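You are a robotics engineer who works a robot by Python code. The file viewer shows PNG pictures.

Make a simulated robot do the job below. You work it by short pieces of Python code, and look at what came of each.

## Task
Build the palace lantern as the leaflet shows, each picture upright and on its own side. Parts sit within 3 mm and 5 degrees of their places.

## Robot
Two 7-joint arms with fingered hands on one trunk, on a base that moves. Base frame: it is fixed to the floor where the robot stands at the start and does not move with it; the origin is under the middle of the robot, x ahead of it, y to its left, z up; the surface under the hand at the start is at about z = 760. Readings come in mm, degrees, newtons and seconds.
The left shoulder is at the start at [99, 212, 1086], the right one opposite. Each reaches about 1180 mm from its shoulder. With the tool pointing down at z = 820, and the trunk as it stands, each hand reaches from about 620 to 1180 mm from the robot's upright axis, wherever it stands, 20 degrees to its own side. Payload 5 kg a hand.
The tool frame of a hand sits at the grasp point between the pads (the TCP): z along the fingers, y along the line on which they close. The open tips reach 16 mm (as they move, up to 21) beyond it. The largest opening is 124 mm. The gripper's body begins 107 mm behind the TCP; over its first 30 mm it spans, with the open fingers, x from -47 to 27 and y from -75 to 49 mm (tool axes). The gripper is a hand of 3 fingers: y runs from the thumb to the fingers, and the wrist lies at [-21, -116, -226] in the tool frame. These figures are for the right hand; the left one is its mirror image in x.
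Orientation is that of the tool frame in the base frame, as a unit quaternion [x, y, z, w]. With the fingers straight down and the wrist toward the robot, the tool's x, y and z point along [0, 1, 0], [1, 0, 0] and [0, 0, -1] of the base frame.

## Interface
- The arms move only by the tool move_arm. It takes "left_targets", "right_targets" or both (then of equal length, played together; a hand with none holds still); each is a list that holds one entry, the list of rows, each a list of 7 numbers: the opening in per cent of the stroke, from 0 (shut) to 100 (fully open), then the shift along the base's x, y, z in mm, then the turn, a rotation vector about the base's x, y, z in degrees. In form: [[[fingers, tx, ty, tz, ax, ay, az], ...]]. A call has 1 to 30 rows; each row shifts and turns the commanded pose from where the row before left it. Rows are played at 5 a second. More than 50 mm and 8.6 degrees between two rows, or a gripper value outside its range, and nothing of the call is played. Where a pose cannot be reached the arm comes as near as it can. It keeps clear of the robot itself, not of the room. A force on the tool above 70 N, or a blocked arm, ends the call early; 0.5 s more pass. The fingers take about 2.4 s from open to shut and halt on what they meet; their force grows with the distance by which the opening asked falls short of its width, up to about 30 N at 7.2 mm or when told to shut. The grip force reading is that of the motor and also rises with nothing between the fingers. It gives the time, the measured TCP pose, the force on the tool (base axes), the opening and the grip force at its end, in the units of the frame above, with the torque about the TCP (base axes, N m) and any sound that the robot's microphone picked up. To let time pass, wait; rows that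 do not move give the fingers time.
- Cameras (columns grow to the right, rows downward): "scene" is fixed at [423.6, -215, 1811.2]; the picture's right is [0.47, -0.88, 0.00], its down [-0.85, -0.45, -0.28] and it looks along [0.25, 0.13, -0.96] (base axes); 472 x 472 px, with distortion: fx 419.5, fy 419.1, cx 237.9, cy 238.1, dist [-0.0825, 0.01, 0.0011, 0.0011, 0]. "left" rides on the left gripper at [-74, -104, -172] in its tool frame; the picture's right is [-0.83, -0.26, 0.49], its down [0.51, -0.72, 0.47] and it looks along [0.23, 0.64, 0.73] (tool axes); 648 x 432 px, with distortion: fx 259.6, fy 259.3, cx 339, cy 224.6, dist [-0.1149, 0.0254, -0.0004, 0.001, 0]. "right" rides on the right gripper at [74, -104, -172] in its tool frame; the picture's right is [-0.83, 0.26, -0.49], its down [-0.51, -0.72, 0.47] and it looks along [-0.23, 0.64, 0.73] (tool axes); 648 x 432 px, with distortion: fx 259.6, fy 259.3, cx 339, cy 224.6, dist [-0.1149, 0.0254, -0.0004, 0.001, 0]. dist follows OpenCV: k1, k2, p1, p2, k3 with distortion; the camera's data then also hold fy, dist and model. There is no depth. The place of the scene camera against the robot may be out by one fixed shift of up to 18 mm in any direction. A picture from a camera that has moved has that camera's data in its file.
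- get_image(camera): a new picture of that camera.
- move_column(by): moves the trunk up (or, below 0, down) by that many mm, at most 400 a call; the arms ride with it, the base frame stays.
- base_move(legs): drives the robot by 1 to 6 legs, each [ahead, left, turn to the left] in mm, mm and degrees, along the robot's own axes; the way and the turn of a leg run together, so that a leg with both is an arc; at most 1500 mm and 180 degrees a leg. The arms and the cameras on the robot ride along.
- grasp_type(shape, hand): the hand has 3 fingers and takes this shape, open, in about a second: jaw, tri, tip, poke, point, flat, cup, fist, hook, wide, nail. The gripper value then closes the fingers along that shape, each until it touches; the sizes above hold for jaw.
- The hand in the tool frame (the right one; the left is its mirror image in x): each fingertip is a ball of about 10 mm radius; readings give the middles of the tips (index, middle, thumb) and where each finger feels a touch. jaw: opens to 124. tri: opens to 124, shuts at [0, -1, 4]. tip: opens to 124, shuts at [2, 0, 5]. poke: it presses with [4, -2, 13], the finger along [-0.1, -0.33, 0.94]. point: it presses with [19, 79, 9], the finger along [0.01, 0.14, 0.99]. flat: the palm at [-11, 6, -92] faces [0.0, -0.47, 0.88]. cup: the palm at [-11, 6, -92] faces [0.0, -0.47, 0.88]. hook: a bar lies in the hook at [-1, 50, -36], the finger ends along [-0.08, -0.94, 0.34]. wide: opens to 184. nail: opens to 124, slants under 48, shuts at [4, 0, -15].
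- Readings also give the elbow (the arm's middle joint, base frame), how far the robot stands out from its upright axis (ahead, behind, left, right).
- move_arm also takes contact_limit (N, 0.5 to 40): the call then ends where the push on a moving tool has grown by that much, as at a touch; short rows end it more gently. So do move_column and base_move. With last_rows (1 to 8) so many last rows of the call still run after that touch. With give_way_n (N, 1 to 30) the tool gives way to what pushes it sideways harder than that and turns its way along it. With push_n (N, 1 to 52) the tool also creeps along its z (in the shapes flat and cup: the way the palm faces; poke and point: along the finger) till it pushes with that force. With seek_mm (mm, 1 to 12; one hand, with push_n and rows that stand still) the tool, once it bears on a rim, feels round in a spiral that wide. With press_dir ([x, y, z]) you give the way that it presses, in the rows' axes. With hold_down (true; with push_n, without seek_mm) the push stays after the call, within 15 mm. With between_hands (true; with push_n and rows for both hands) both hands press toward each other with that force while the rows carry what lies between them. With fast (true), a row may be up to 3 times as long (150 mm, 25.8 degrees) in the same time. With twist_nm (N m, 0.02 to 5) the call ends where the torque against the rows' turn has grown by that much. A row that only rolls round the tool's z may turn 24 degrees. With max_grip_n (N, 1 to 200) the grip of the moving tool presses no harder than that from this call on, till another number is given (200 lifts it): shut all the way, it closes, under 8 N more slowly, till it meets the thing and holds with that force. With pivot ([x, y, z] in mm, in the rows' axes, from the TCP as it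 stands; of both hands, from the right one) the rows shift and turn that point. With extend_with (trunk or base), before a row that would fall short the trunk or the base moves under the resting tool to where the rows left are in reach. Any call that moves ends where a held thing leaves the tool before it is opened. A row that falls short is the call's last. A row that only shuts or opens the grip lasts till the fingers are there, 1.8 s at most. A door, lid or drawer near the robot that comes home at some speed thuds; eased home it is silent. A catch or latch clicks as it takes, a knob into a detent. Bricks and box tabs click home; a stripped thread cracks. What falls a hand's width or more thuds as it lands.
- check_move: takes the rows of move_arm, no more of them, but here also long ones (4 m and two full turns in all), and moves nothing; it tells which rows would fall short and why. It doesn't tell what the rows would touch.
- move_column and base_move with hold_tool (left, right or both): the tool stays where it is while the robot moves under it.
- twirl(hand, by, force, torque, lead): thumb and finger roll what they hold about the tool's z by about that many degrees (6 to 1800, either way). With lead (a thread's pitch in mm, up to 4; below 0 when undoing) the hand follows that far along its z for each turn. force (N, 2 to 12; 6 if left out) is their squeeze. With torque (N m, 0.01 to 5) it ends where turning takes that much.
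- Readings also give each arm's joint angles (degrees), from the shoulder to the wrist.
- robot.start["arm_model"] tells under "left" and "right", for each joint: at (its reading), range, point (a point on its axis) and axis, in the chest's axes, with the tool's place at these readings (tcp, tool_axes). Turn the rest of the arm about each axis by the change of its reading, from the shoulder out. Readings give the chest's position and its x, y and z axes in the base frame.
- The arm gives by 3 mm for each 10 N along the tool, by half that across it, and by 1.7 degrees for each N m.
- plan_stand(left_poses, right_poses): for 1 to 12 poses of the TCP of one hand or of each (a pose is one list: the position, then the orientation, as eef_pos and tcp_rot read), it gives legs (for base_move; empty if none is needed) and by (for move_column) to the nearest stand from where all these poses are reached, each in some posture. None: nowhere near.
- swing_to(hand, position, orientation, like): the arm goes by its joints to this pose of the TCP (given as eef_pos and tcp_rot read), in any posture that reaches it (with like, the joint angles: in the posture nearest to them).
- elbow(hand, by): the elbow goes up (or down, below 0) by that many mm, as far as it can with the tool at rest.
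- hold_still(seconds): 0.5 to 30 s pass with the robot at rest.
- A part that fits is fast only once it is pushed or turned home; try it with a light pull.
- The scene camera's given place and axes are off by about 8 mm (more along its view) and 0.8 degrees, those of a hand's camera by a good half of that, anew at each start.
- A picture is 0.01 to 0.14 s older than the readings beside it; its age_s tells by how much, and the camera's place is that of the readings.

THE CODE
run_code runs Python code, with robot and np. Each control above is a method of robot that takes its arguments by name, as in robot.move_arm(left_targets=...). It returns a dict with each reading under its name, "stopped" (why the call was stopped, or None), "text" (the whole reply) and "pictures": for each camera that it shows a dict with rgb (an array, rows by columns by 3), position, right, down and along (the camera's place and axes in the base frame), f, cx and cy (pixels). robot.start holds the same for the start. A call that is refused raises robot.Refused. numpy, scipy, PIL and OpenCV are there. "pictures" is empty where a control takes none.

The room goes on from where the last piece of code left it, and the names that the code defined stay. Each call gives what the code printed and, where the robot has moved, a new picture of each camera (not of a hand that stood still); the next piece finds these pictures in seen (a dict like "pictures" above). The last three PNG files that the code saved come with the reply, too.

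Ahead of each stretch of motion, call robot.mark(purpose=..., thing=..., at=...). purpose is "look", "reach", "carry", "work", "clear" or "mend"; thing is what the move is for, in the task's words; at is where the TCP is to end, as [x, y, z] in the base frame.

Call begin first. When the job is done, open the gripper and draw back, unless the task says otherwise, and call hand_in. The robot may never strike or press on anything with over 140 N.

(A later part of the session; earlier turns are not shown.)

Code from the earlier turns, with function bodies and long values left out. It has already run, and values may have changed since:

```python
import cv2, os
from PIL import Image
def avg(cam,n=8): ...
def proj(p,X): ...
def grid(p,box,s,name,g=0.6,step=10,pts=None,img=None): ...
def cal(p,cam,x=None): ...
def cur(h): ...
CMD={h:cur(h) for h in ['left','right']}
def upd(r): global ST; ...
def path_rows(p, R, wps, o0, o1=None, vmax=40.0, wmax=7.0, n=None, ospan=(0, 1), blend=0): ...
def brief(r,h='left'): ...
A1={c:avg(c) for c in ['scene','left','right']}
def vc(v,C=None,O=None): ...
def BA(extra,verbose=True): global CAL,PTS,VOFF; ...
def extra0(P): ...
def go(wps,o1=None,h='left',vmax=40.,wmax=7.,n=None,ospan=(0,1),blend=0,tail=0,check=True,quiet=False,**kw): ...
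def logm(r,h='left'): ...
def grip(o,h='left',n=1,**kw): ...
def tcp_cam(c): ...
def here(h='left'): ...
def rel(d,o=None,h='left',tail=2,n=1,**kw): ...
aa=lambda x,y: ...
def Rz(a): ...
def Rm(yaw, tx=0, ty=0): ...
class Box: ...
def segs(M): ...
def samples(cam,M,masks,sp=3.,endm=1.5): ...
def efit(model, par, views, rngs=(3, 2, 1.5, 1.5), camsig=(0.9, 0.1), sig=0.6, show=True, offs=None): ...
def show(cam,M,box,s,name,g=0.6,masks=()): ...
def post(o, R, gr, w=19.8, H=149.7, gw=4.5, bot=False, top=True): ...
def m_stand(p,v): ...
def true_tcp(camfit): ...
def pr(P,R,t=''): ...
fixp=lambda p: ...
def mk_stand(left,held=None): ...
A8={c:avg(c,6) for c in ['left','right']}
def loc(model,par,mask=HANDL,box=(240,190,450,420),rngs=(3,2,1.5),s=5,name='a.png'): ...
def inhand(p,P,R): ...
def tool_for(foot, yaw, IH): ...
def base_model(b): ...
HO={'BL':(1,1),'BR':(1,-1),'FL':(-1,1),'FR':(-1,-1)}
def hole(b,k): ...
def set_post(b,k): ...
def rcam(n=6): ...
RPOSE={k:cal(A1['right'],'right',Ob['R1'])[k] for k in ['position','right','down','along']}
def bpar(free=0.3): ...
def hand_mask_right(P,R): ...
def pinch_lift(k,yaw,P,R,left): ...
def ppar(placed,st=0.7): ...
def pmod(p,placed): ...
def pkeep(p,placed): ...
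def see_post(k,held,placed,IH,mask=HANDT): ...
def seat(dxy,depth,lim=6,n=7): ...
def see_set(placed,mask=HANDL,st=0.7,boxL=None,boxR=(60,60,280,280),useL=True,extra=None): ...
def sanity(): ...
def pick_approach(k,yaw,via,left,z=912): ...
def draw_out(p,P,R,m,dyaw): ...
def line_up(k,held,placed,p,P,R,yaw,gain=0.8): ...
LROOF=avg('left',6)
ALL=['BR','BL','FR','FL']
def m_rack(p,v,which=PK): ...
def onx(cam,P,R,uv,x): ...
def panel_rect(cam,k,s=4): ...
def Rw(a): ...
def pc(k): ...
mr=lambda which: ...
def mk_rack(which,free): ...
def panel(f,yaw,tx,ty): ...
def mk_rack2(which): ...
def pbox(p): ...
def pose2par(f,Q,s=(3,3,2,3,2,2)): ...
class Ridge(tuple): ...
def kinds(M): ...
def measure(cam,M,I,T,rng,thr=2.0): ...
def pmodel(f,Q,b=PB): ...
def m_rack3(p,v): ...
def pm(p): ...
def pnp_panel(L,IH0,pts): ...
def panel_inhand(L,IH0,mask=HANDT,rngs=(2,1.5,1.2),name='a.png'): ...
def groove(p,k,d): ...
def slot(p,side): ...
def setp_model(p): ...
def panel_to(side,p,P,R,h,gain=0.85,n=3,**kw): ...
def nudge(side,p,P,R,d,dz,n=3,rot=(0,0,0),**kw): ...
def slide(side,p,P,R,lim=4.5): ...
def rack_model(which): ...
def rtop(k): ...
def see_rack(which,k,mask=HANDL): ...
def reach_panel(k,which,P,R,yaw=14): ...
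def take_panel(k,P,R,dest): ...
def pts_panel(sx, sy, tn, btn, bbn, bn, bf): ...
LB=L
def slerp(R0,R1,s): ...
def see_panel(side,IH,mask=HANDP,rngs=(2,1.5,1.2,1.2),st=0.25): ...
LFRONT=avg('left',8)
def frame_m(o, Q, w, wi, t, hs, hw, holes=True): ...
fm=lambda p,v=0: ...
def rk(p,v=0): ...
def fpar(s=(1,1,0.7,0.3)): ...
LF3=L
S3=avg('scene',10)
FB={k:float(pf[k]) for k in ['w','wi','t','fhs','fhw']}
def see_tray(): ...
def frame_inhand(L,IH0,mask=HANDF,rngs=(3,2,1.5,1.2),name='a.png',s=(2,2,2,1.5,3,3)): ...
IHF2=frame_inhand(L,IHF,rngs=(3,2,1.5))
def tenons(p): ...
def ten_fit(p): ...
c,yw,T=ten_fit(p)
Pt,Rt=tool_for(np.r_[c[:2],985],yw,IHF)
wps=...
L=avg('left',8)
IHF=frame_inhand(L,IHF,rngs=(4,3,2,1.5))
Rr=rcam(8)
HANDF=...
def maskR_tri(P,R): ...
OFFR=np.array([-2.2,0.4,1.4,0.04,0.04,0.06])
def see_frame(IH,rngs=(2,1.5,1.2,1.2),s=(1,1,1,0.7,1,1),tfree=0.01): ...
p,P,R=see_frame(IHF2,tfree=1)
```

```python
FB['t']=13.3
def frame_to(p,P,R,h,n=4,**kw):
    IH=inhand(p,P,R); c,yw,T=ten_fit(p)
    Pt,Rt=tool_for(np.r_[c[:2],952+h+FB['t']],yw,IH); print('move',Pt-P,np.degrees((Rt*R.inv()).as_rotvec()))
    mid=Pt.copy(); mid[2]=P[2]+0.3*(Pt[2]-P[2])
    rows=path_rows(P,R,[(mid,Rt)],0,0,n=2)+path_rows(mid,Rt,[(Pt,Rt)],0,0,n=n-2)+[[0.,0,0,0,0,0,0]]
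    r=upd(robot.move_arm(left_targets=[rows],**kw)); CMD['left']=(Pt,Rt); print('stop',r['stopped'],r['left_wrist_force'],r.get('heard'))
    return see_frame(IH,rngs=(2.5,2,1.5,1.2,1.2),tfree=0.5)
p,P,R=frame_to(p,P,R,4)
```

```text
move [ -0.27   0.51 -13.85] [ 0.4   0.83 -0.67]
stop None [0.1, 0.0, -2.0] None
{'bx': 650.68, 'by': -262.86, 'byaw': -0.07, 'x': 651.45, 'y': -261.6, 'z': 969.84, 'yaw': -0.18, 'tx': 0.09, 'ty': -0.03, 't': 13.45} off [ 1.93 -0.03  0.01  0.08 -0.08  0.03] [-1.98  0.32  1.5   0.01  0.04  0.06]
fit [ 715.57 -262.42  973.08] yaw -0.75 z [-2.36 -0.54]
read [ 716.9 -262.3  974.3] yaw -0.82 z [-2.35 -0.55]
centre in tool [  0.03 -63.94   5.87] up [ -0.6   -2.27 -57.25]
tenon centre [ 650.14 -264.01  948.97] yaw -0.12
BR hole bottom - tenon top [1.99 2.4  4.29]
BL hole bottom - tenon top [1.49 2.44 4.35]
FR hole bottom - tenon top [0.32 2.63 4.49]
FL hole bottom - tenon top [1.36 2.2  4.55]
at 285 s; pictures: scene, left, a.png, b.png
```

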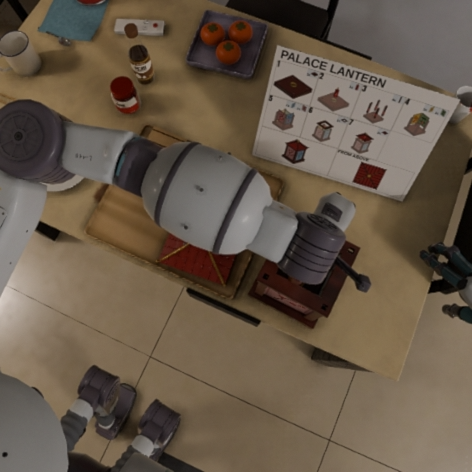

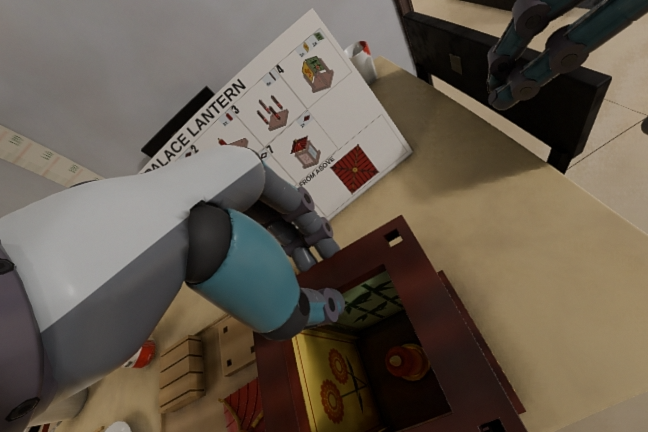

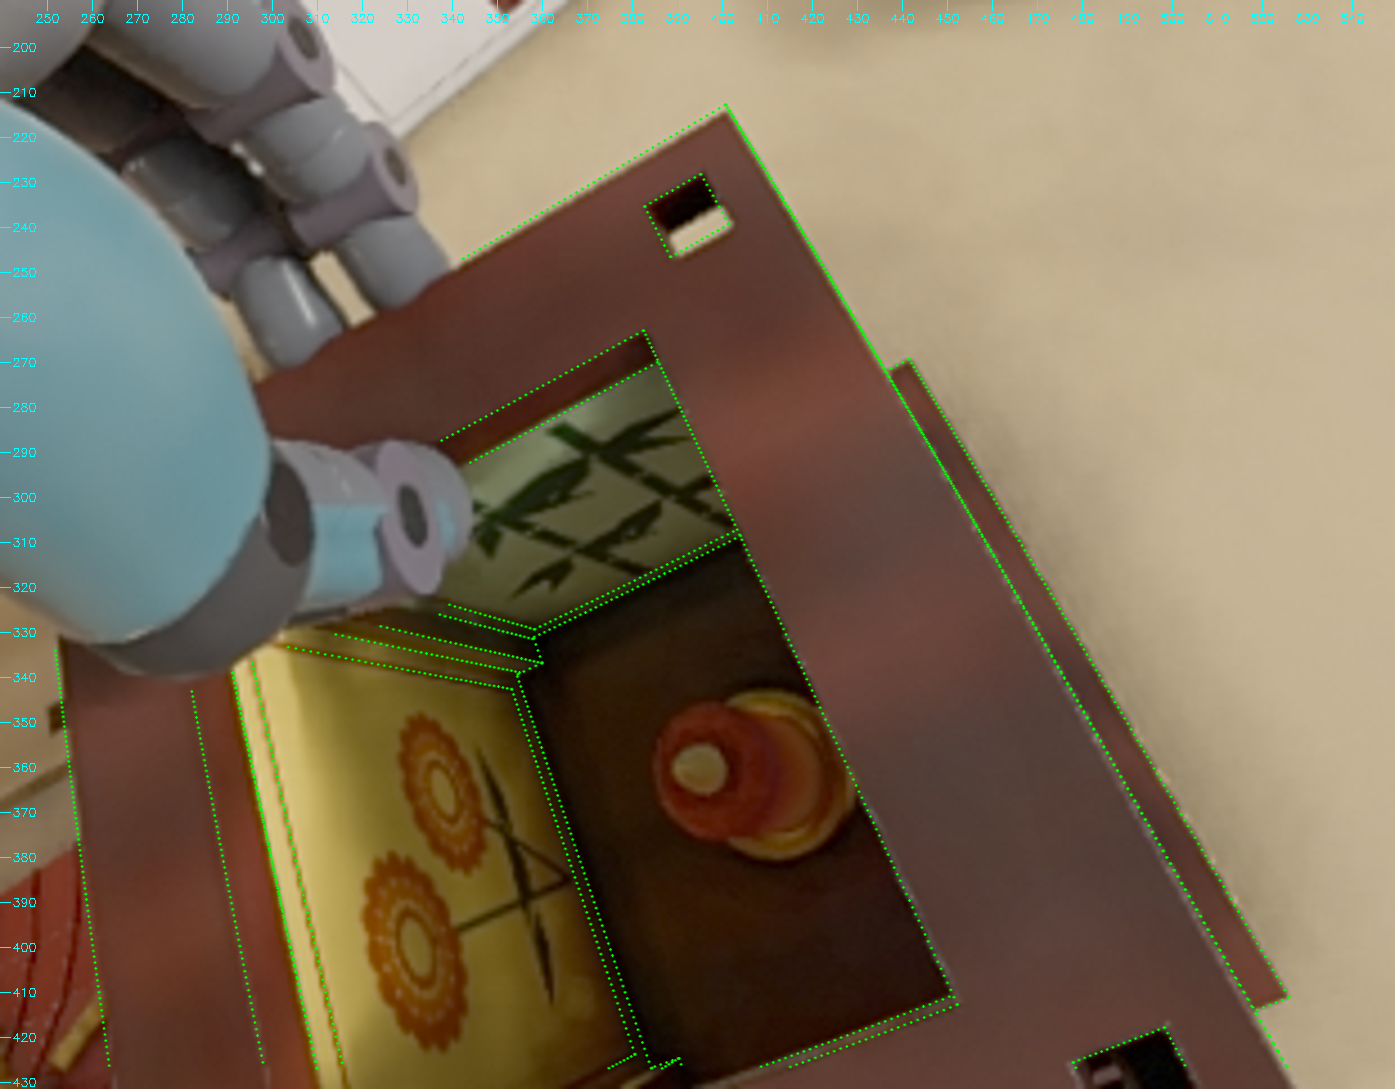

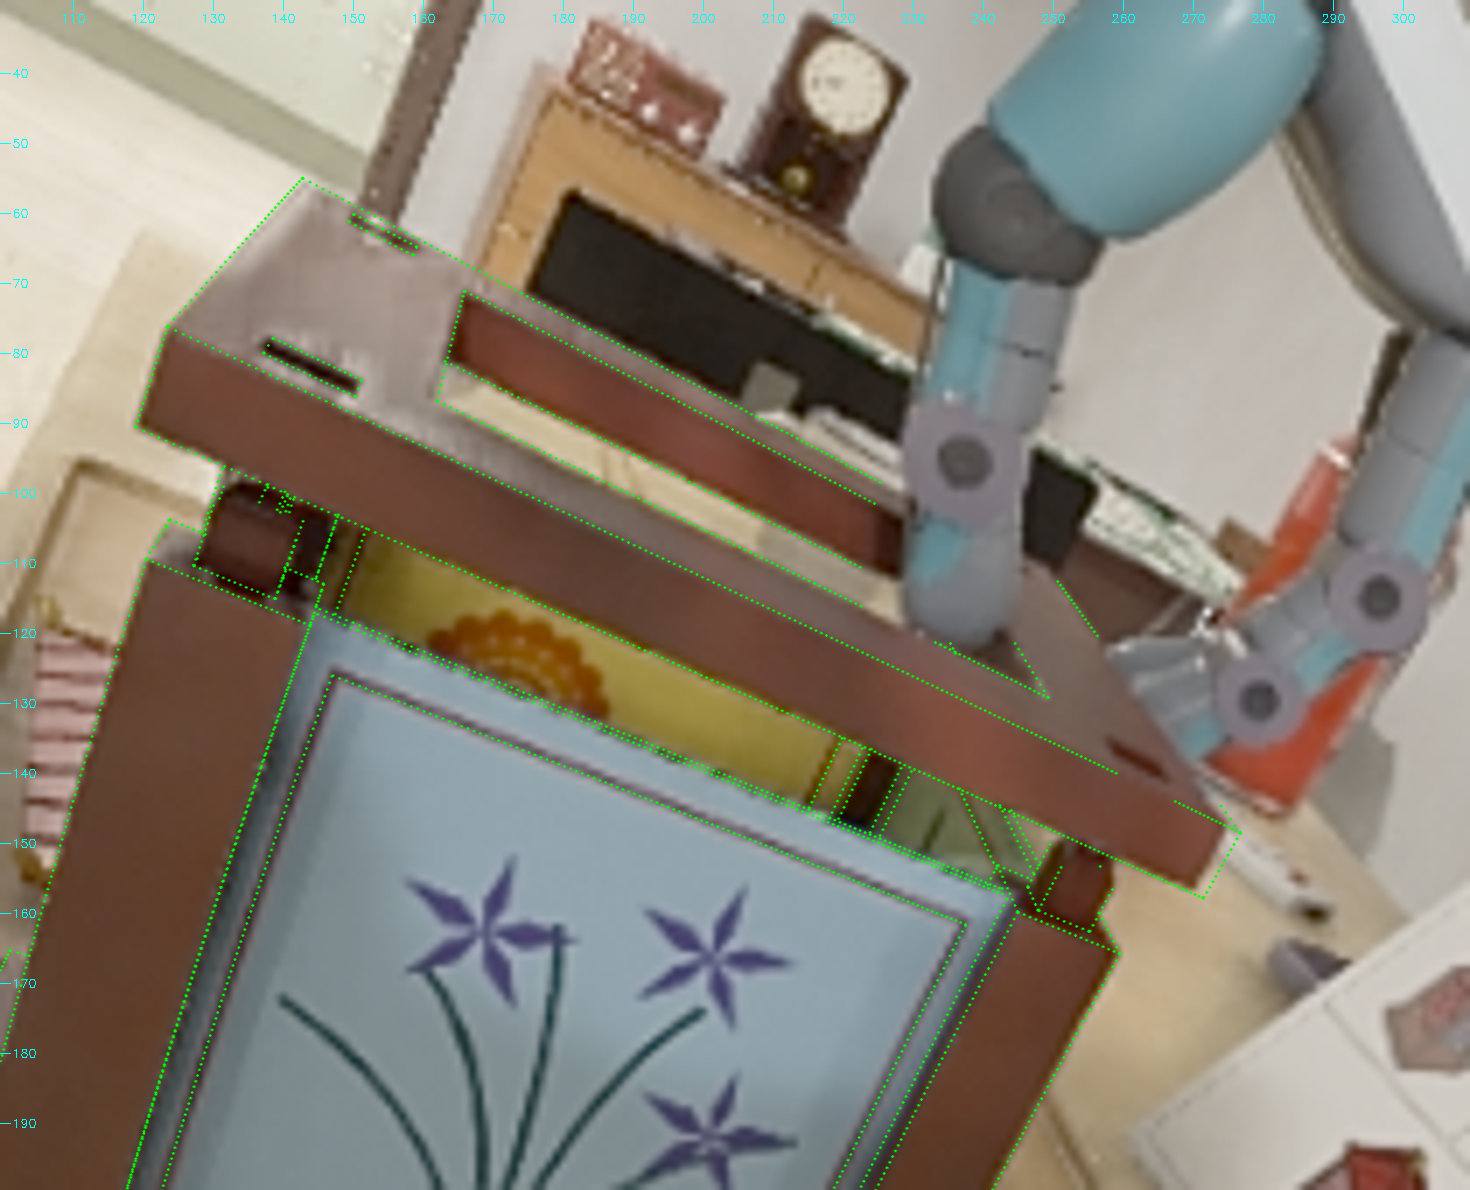

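```python
IH=inhand(p,P,R)
r=upd(robot.move_arm(left_targets=[[[0.,-1.0,-1.9,-0.5,0,0,0],[0.,0,0,-1.5,0,0,0],[0.,0,0,0,0,0,0]]])); print(r['left_wrist_force'])
p,P,R=see_frame(IH,rngs=(2.5,2,1.5,1.2,1.2),tfree=0.5)
```

```text
[0.1, 0.7, -1.4]
{'bx': 650.72, 'by': -262.97, 'byaw': -0.07, 'x': 650.37, 'y': -263.8, 'z': 968.23, 'yaw': -0.19, 'tx': 0.08, 'ty': -0.16, 't': 13.4} off [ 1.73  1.87  0.8   0.02 -0.09  0.09] [-1.62  0.81  1.1   0.05  0.03  0.1 ]
fit [ 714.49 -264.63  971.24] yaw -0.76 z [-2.44 -0.5 ]
read [ 714.3 -264.   972.7] yaw -0.82 z [-2.35 -0.55]
centre in tool [  0.03 -63.94   5.73] up [ -0.69  -2.34 -57.24]
tenon centre [ 650.24 -263.98  948.97] yaw -0.14
BR hole bottom - tenon top [0.68 0.27 2.59]
BL hole bottom - tenon top [0.42 0.23 2.95]
FR hole bottom - tenon top [-0.77  0.32  2.78]
FL hole bottom - tenon top [0.1  0.04 3.14]
at 285 s; pictures: scene, a.png, b.png
```

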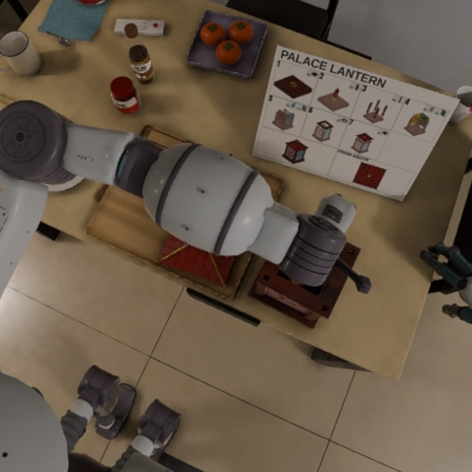

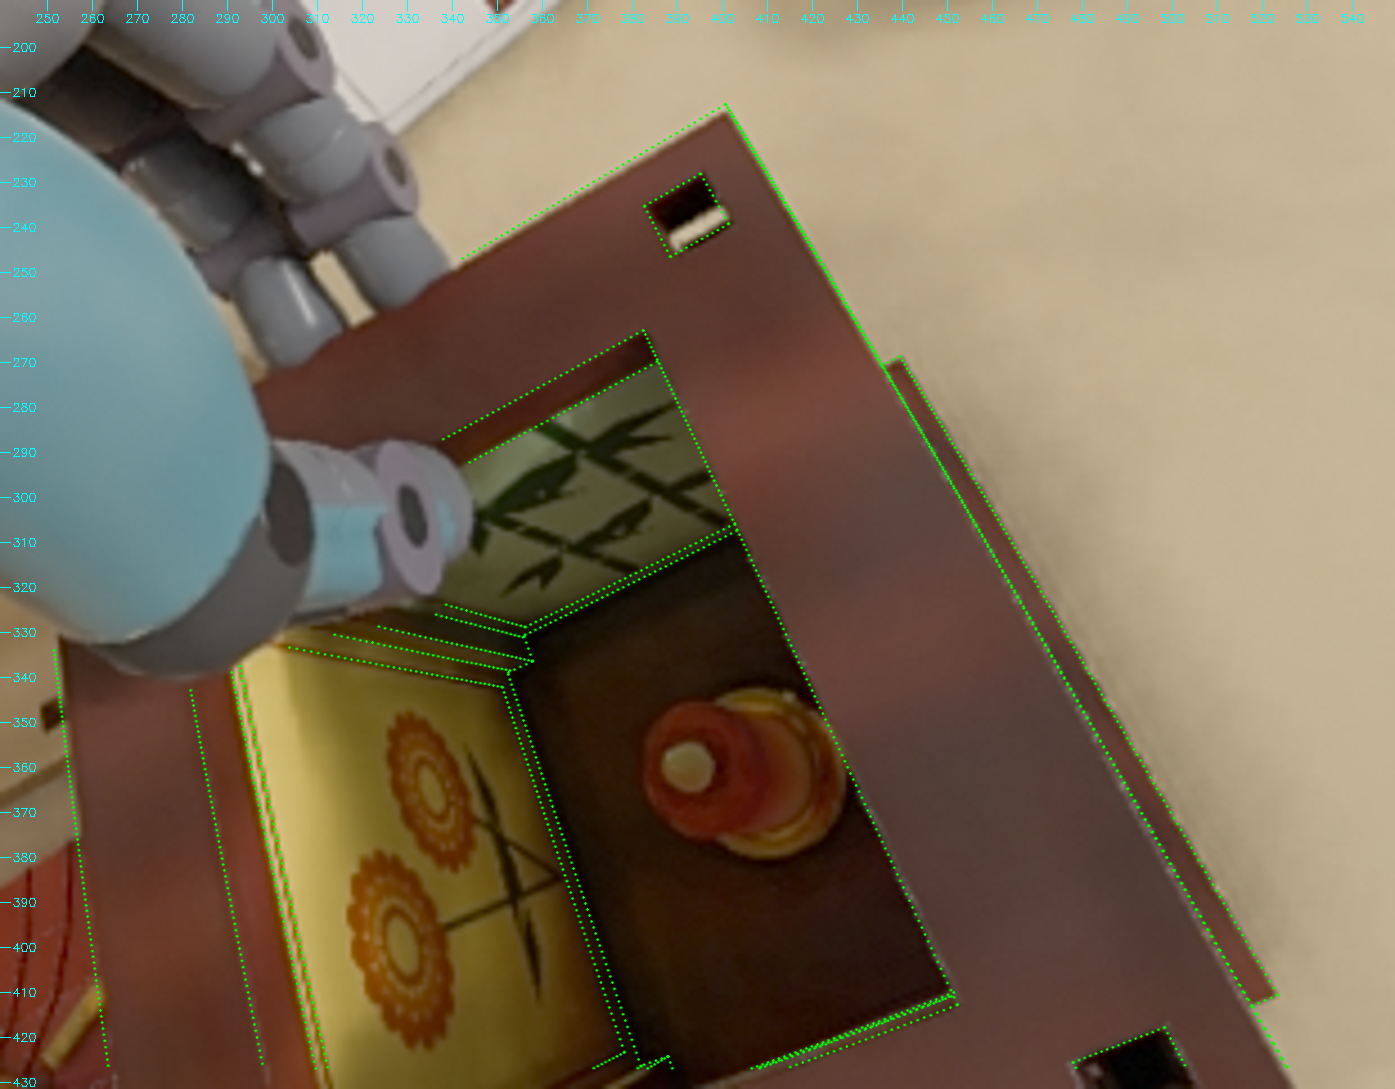

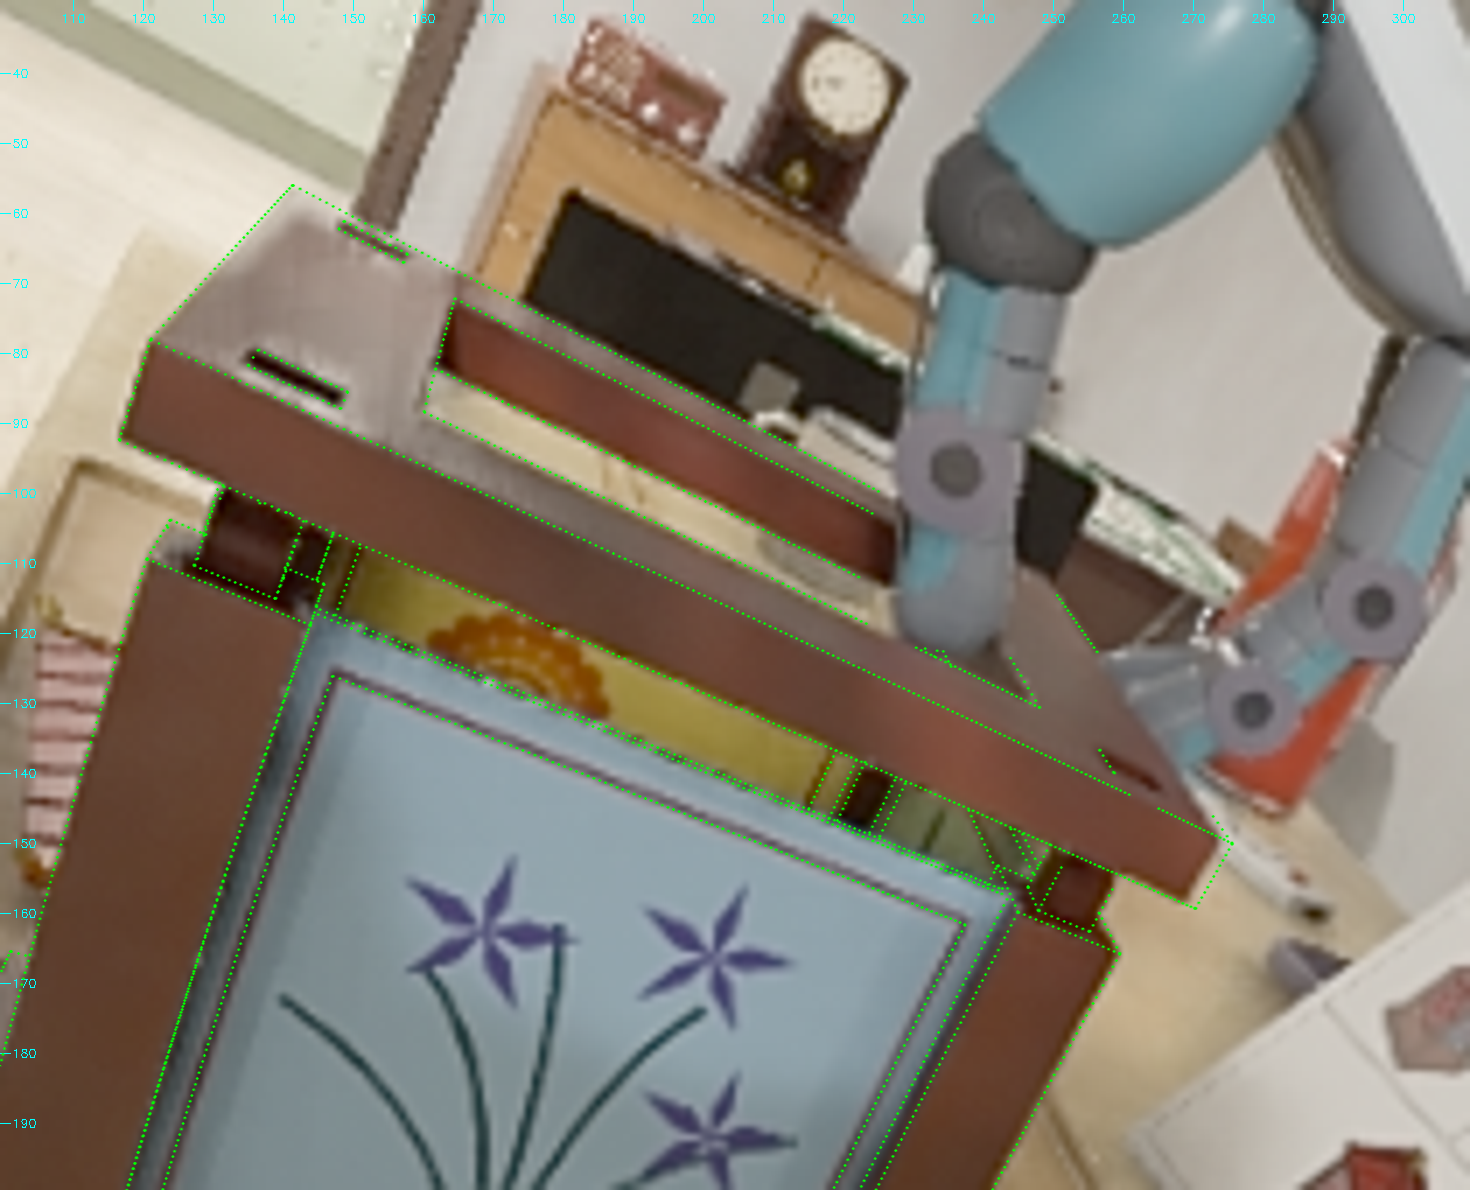

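```python
IH=inhand(p,P,R)
robot.mark(purpose='work',thing='top frame',at=(P-[0,0,15]).tolist())
r=upd(robot.move_arm(left_targets=[[[0.,0,0,-1.5,0,0,0]]*12+[[0.,0,0,0,0,0,0]]*2],contact_limit=4)); brief(r)
p,P,R=see_frame(IH,rngs=(3,2,1.5,1.2,1.2),s=(1,1,1.5,0.7,2,2),tfree=0.5)
```

```text
left t 288.3 stop: stopped in row 13 (left hand): the force on the tool changed by as much as was asked; the commanded pose now lies on the row's line, as far along as the tool got pos [ 715.7 -265.1  958. ] yaw -0.66 zaxis [-2.35 -0.55] F [0.5, -0.7, -0.7] T [0.02, -0.15, 0.03] w 27.9 g 22.3
    left_touch : [[-11.0, 16.7, 4.2], [13.3, 15.9, 5.3], [1.3, -14.3, 1.7]]
    left joints allow a turn about the tool's z of : [180.0, -100.0]
    stopped in row 13 (left hand) : the force on the tool changed by as much as was asked; the commanded pose now lies on the row's line, as far along as the tool got
    tips [[-11.6, 23.1, 4.7], [13.1, 23.2, 4.0], [1.2, -22.2, 2.7]] elbow [565.9, 200.4, 1206.1] J [141.6, 2.9, -94.0, 92.6, 70.5, -85.1, 90.8]
{'bx': 650.67, 'by': -263.25, 'byaw': -0.31, 'x': 650.51, 'y': -263.39, 'z': 953.17, 'yaw': -0.81, 'tx': 0.5, 'ty': 0.03, 't': 13.36} off [ 0.22  1.81  0.47 -0.08  0.08  0.03] [-1.48  1.22  2.67  0.03 -0.09  0.18]
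fit [ 714.44 -265.5   956.16] yaw -0.75 z [-2.52 -0.59]
read [ 715.7 -265.1  958. ] yaw -0.66 z [-2.35 -0.55]
centre in tool [  1.33 -63.75   5.78] up [ -0.58  -2.02 -57.26]
tenon centre [ 649.89 -263.97  948.97] yaw -0.31
BR hole bottom - tenon top [  0.78  -0.36 -12.67]
BL hole bottom - tenon top [  0.91   0.   -12.77]
FR hole bottom - tenon top [ -0.52   1.56 -11.55]
FL hole bottom - tenon top [  0.85   1.11 -11.64]
at 288 s; pictures: scene, left, a.png, b.png
```

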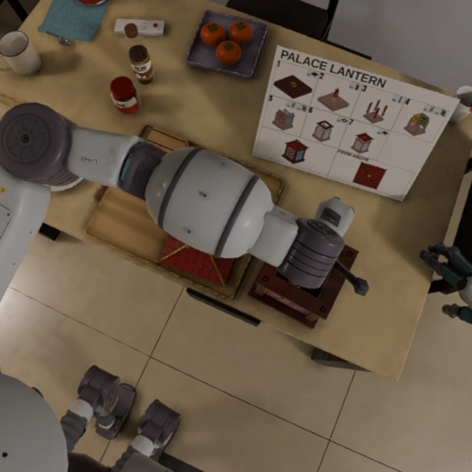

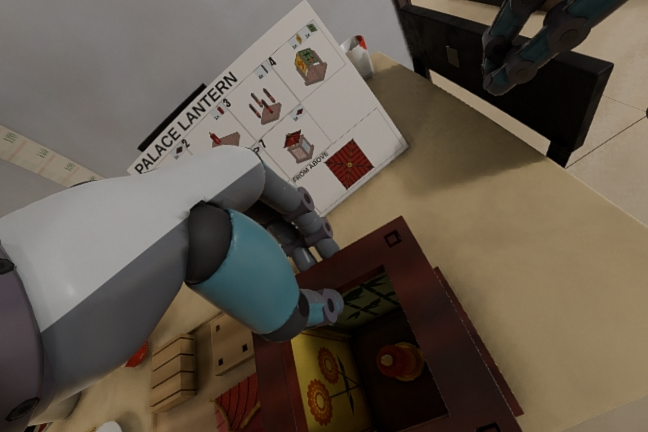

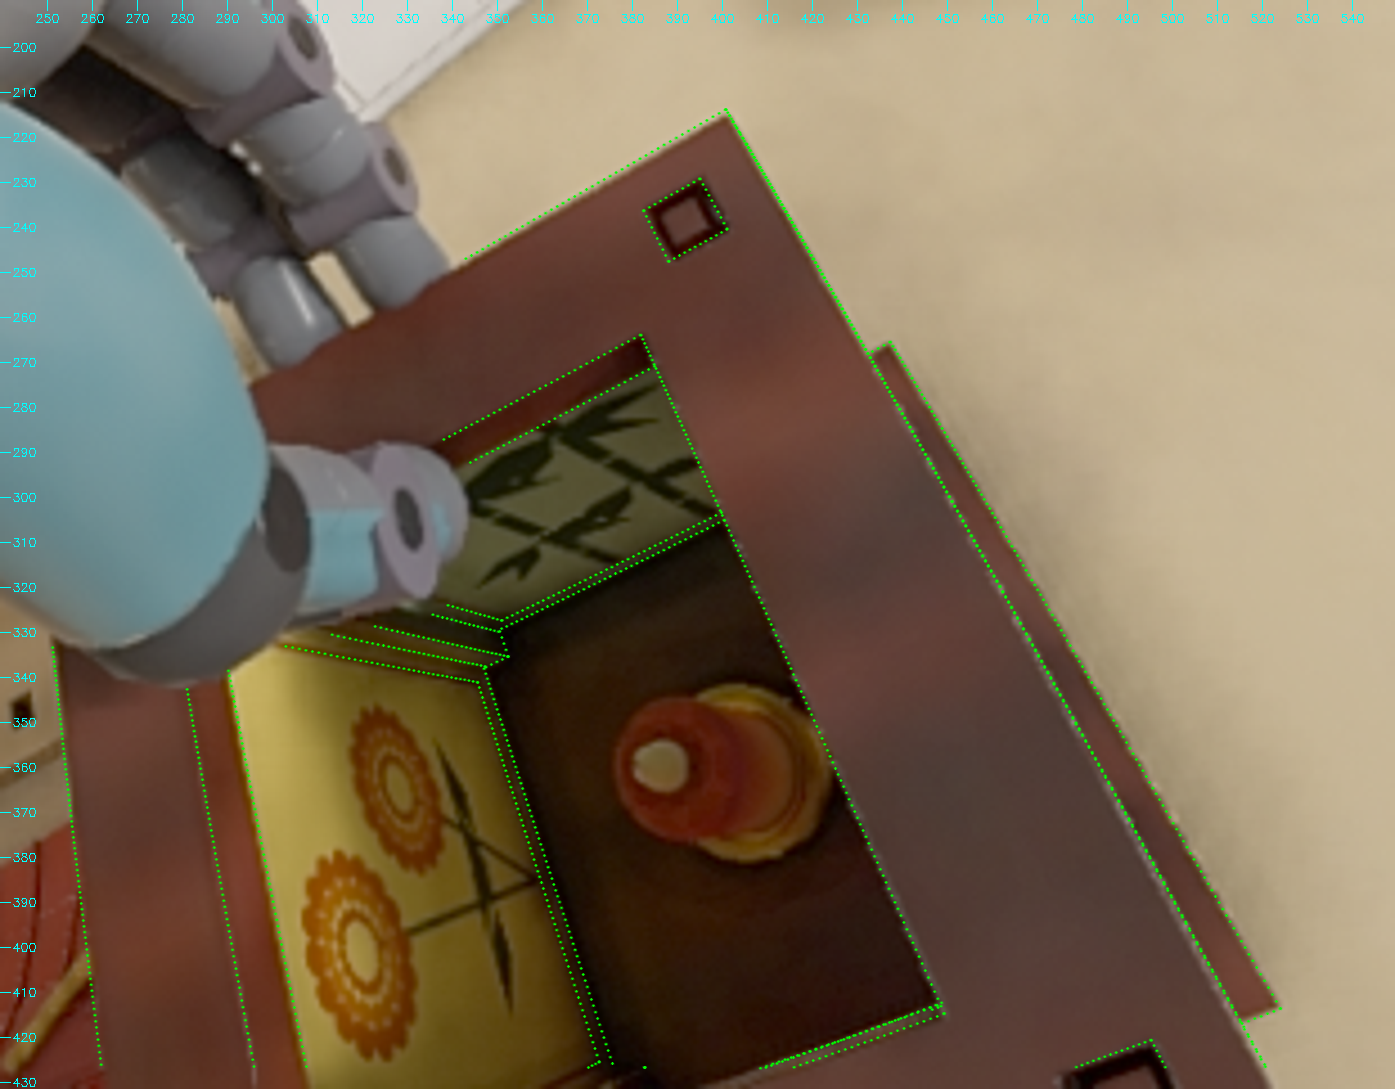

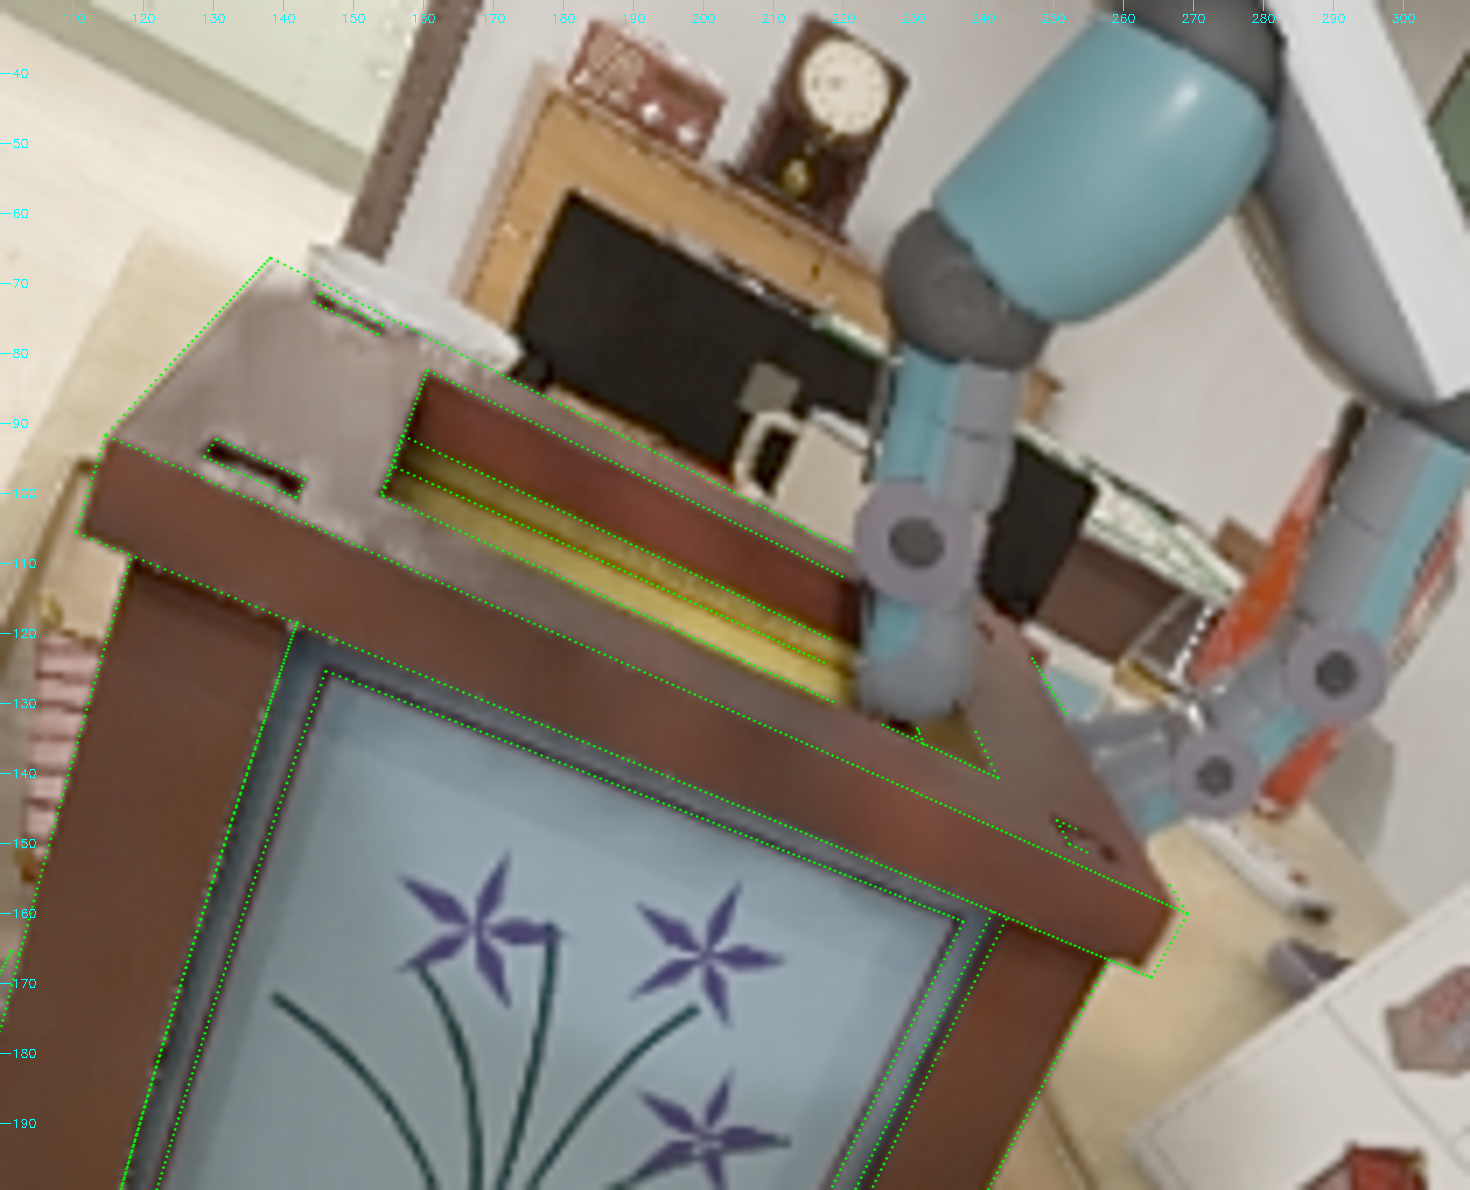

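```python
PF=dict(p); IHF=inhand(p,P,R)
K0=np.array([633.2,-13.9,847]); ims=[]
views={'LF3':(LF3,'left'),'LFRONT':(LFRONT,'left'),'LB':(LB,'left'),'LROOF':(LROOF,'left'),'S3':(S3,'scene')}
for nm in ['A0','A1','A2','A3','A4','A5','A6','A7','A8','A9']:
    d=globals().get(nm)
    if isinstance(d,dict):
        for k in ('left','right'):
            if k in d: views[nm+k]=(d[k],k)
good={}
for nm,(pic,k) in views.items():
    cam=cal(pic,k); uv=proj(cam,K0)[0]; dist=np.linalg.norm(K0-cam['position']); H,W=pic['rgb'].shape[:2]
    front=(K0-cam['position'])@cam['along']/dist
    print(nm,uv,round(dist),cam['position'],round(front,2))
    if 5<uv[0]<W-5 and 5<uv[1]<H-5 and front>0.4: good[nm]=(cam,uv,dist)
for nm,(cam,uv,dist) in good.items():
    h=25 if dist>260 else 50; H,W=cam['rgb'].shape[:2]; u=int(np.clip(uv[0],h,W-h)); v=int(np.clip(uv[1],h,H-h))
    a=grid(cam,(u-h,v-h,u+h,v+h),400//(2*h),'a.png'); cv2.putText(a,nm,(150,390),0,0.8,(255,255,255),2); ims.append(a)
while len(ims)%4: ims.append(np.zeros_like(ims[0]))
Image.fromarray(np.vstack([np.hstack(ims[i:i+4]) for i in range(0,len(ims),4)])).save('a.png')
```

```text
LF3 [640.78 155.93] 179 [570.12  88.92 979.41] 0.59
LFRONT [220.2  314.51] 448 [ 480.7  -362.62 1082.43] 0.86
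LB [617.87 391.44] 413 [ 658.58   95.59 1244.15] 0.57
LROOF [493.46 239.63] 255 [ 672.29   85.67 1078.67] 0.85
S3 [201.02 232.57] 987 [ 421.67 -203.77 1792.32] 1.0
A0left [937.41 279.96] 452 [ 651.77  263.47 1202.92] 0.41
A0right [-30.68 229.52] 514 [ 580.71 -313.53 1260.87] 0.52
A1left [581.5  440.72] 309 [ 693.15   18.76 1148.88] 0.57
A1right [164.13 120.43] 655 [ 592.53 -638.68 1039.68] 0.76
A2left [599.72 463.49] 228 [ 685.98   12.23 1067.01] 0.54
A2right [164.45 120.31] 654 [ 592.43 -638.18 1039.18] 0.76
A3left [781.61 617.95] 153 [686.56  13.74 987.19] 0.41
A4left [195.39 681.97] 322 [ 518.91 -246.11 1039.31] 0.45
A4right [164.44 120.52] 654 [ 592.53 -637.78 1039.48] 0.76
A5left [139.72 761.02] 309 [ 518.19 -245.69 1016.11] 0.42
A5right [164.59 119.81] 654 [ 592.53 -637.88 1039.28] 0.76
A6left [469.01 553.17] 313 [ 734.72  -90.5  1132.54] 0.54
A7left [472.41 608.75] 269 [ 735.61  -85.9  1085.35] 0.49
A8left [478.32 557.  ] 309 [ 736.3   -84.18 1129.92] 0.53
A8right [163.9  120.21] 655 [ 592.93 -638.88 1040.08] 0.76
A9left [475.43 549.41] 317 [ 736.4   -85.69 1138.23] 0.54
at 288 s; pictures: a.png
```

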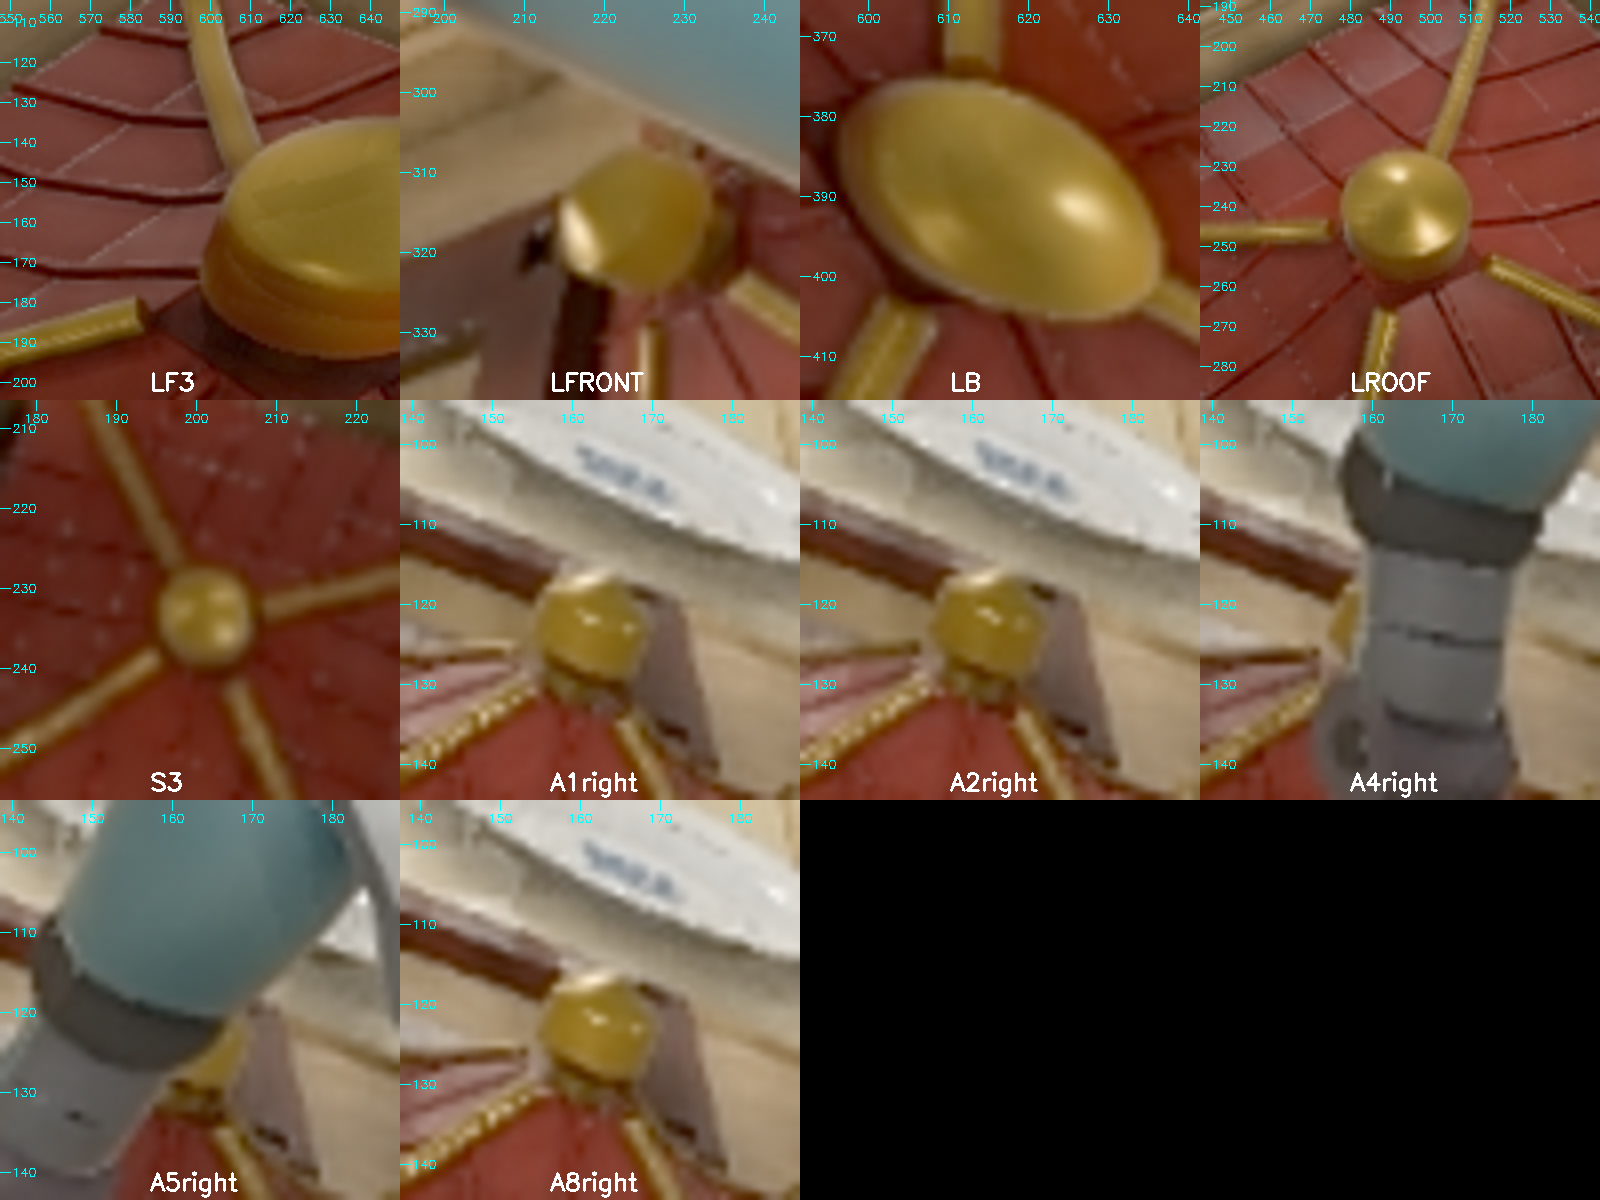

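```python
grid(LROOF,(350,110,648,420),4,'a.png'); grid(A8['right'],(90,85,230,195),9,'b.png'); grid(LB,(470,280,648,432),6,'c.png')
```

```text
at 288 s; pictures: a.png, b.png, c.png
```

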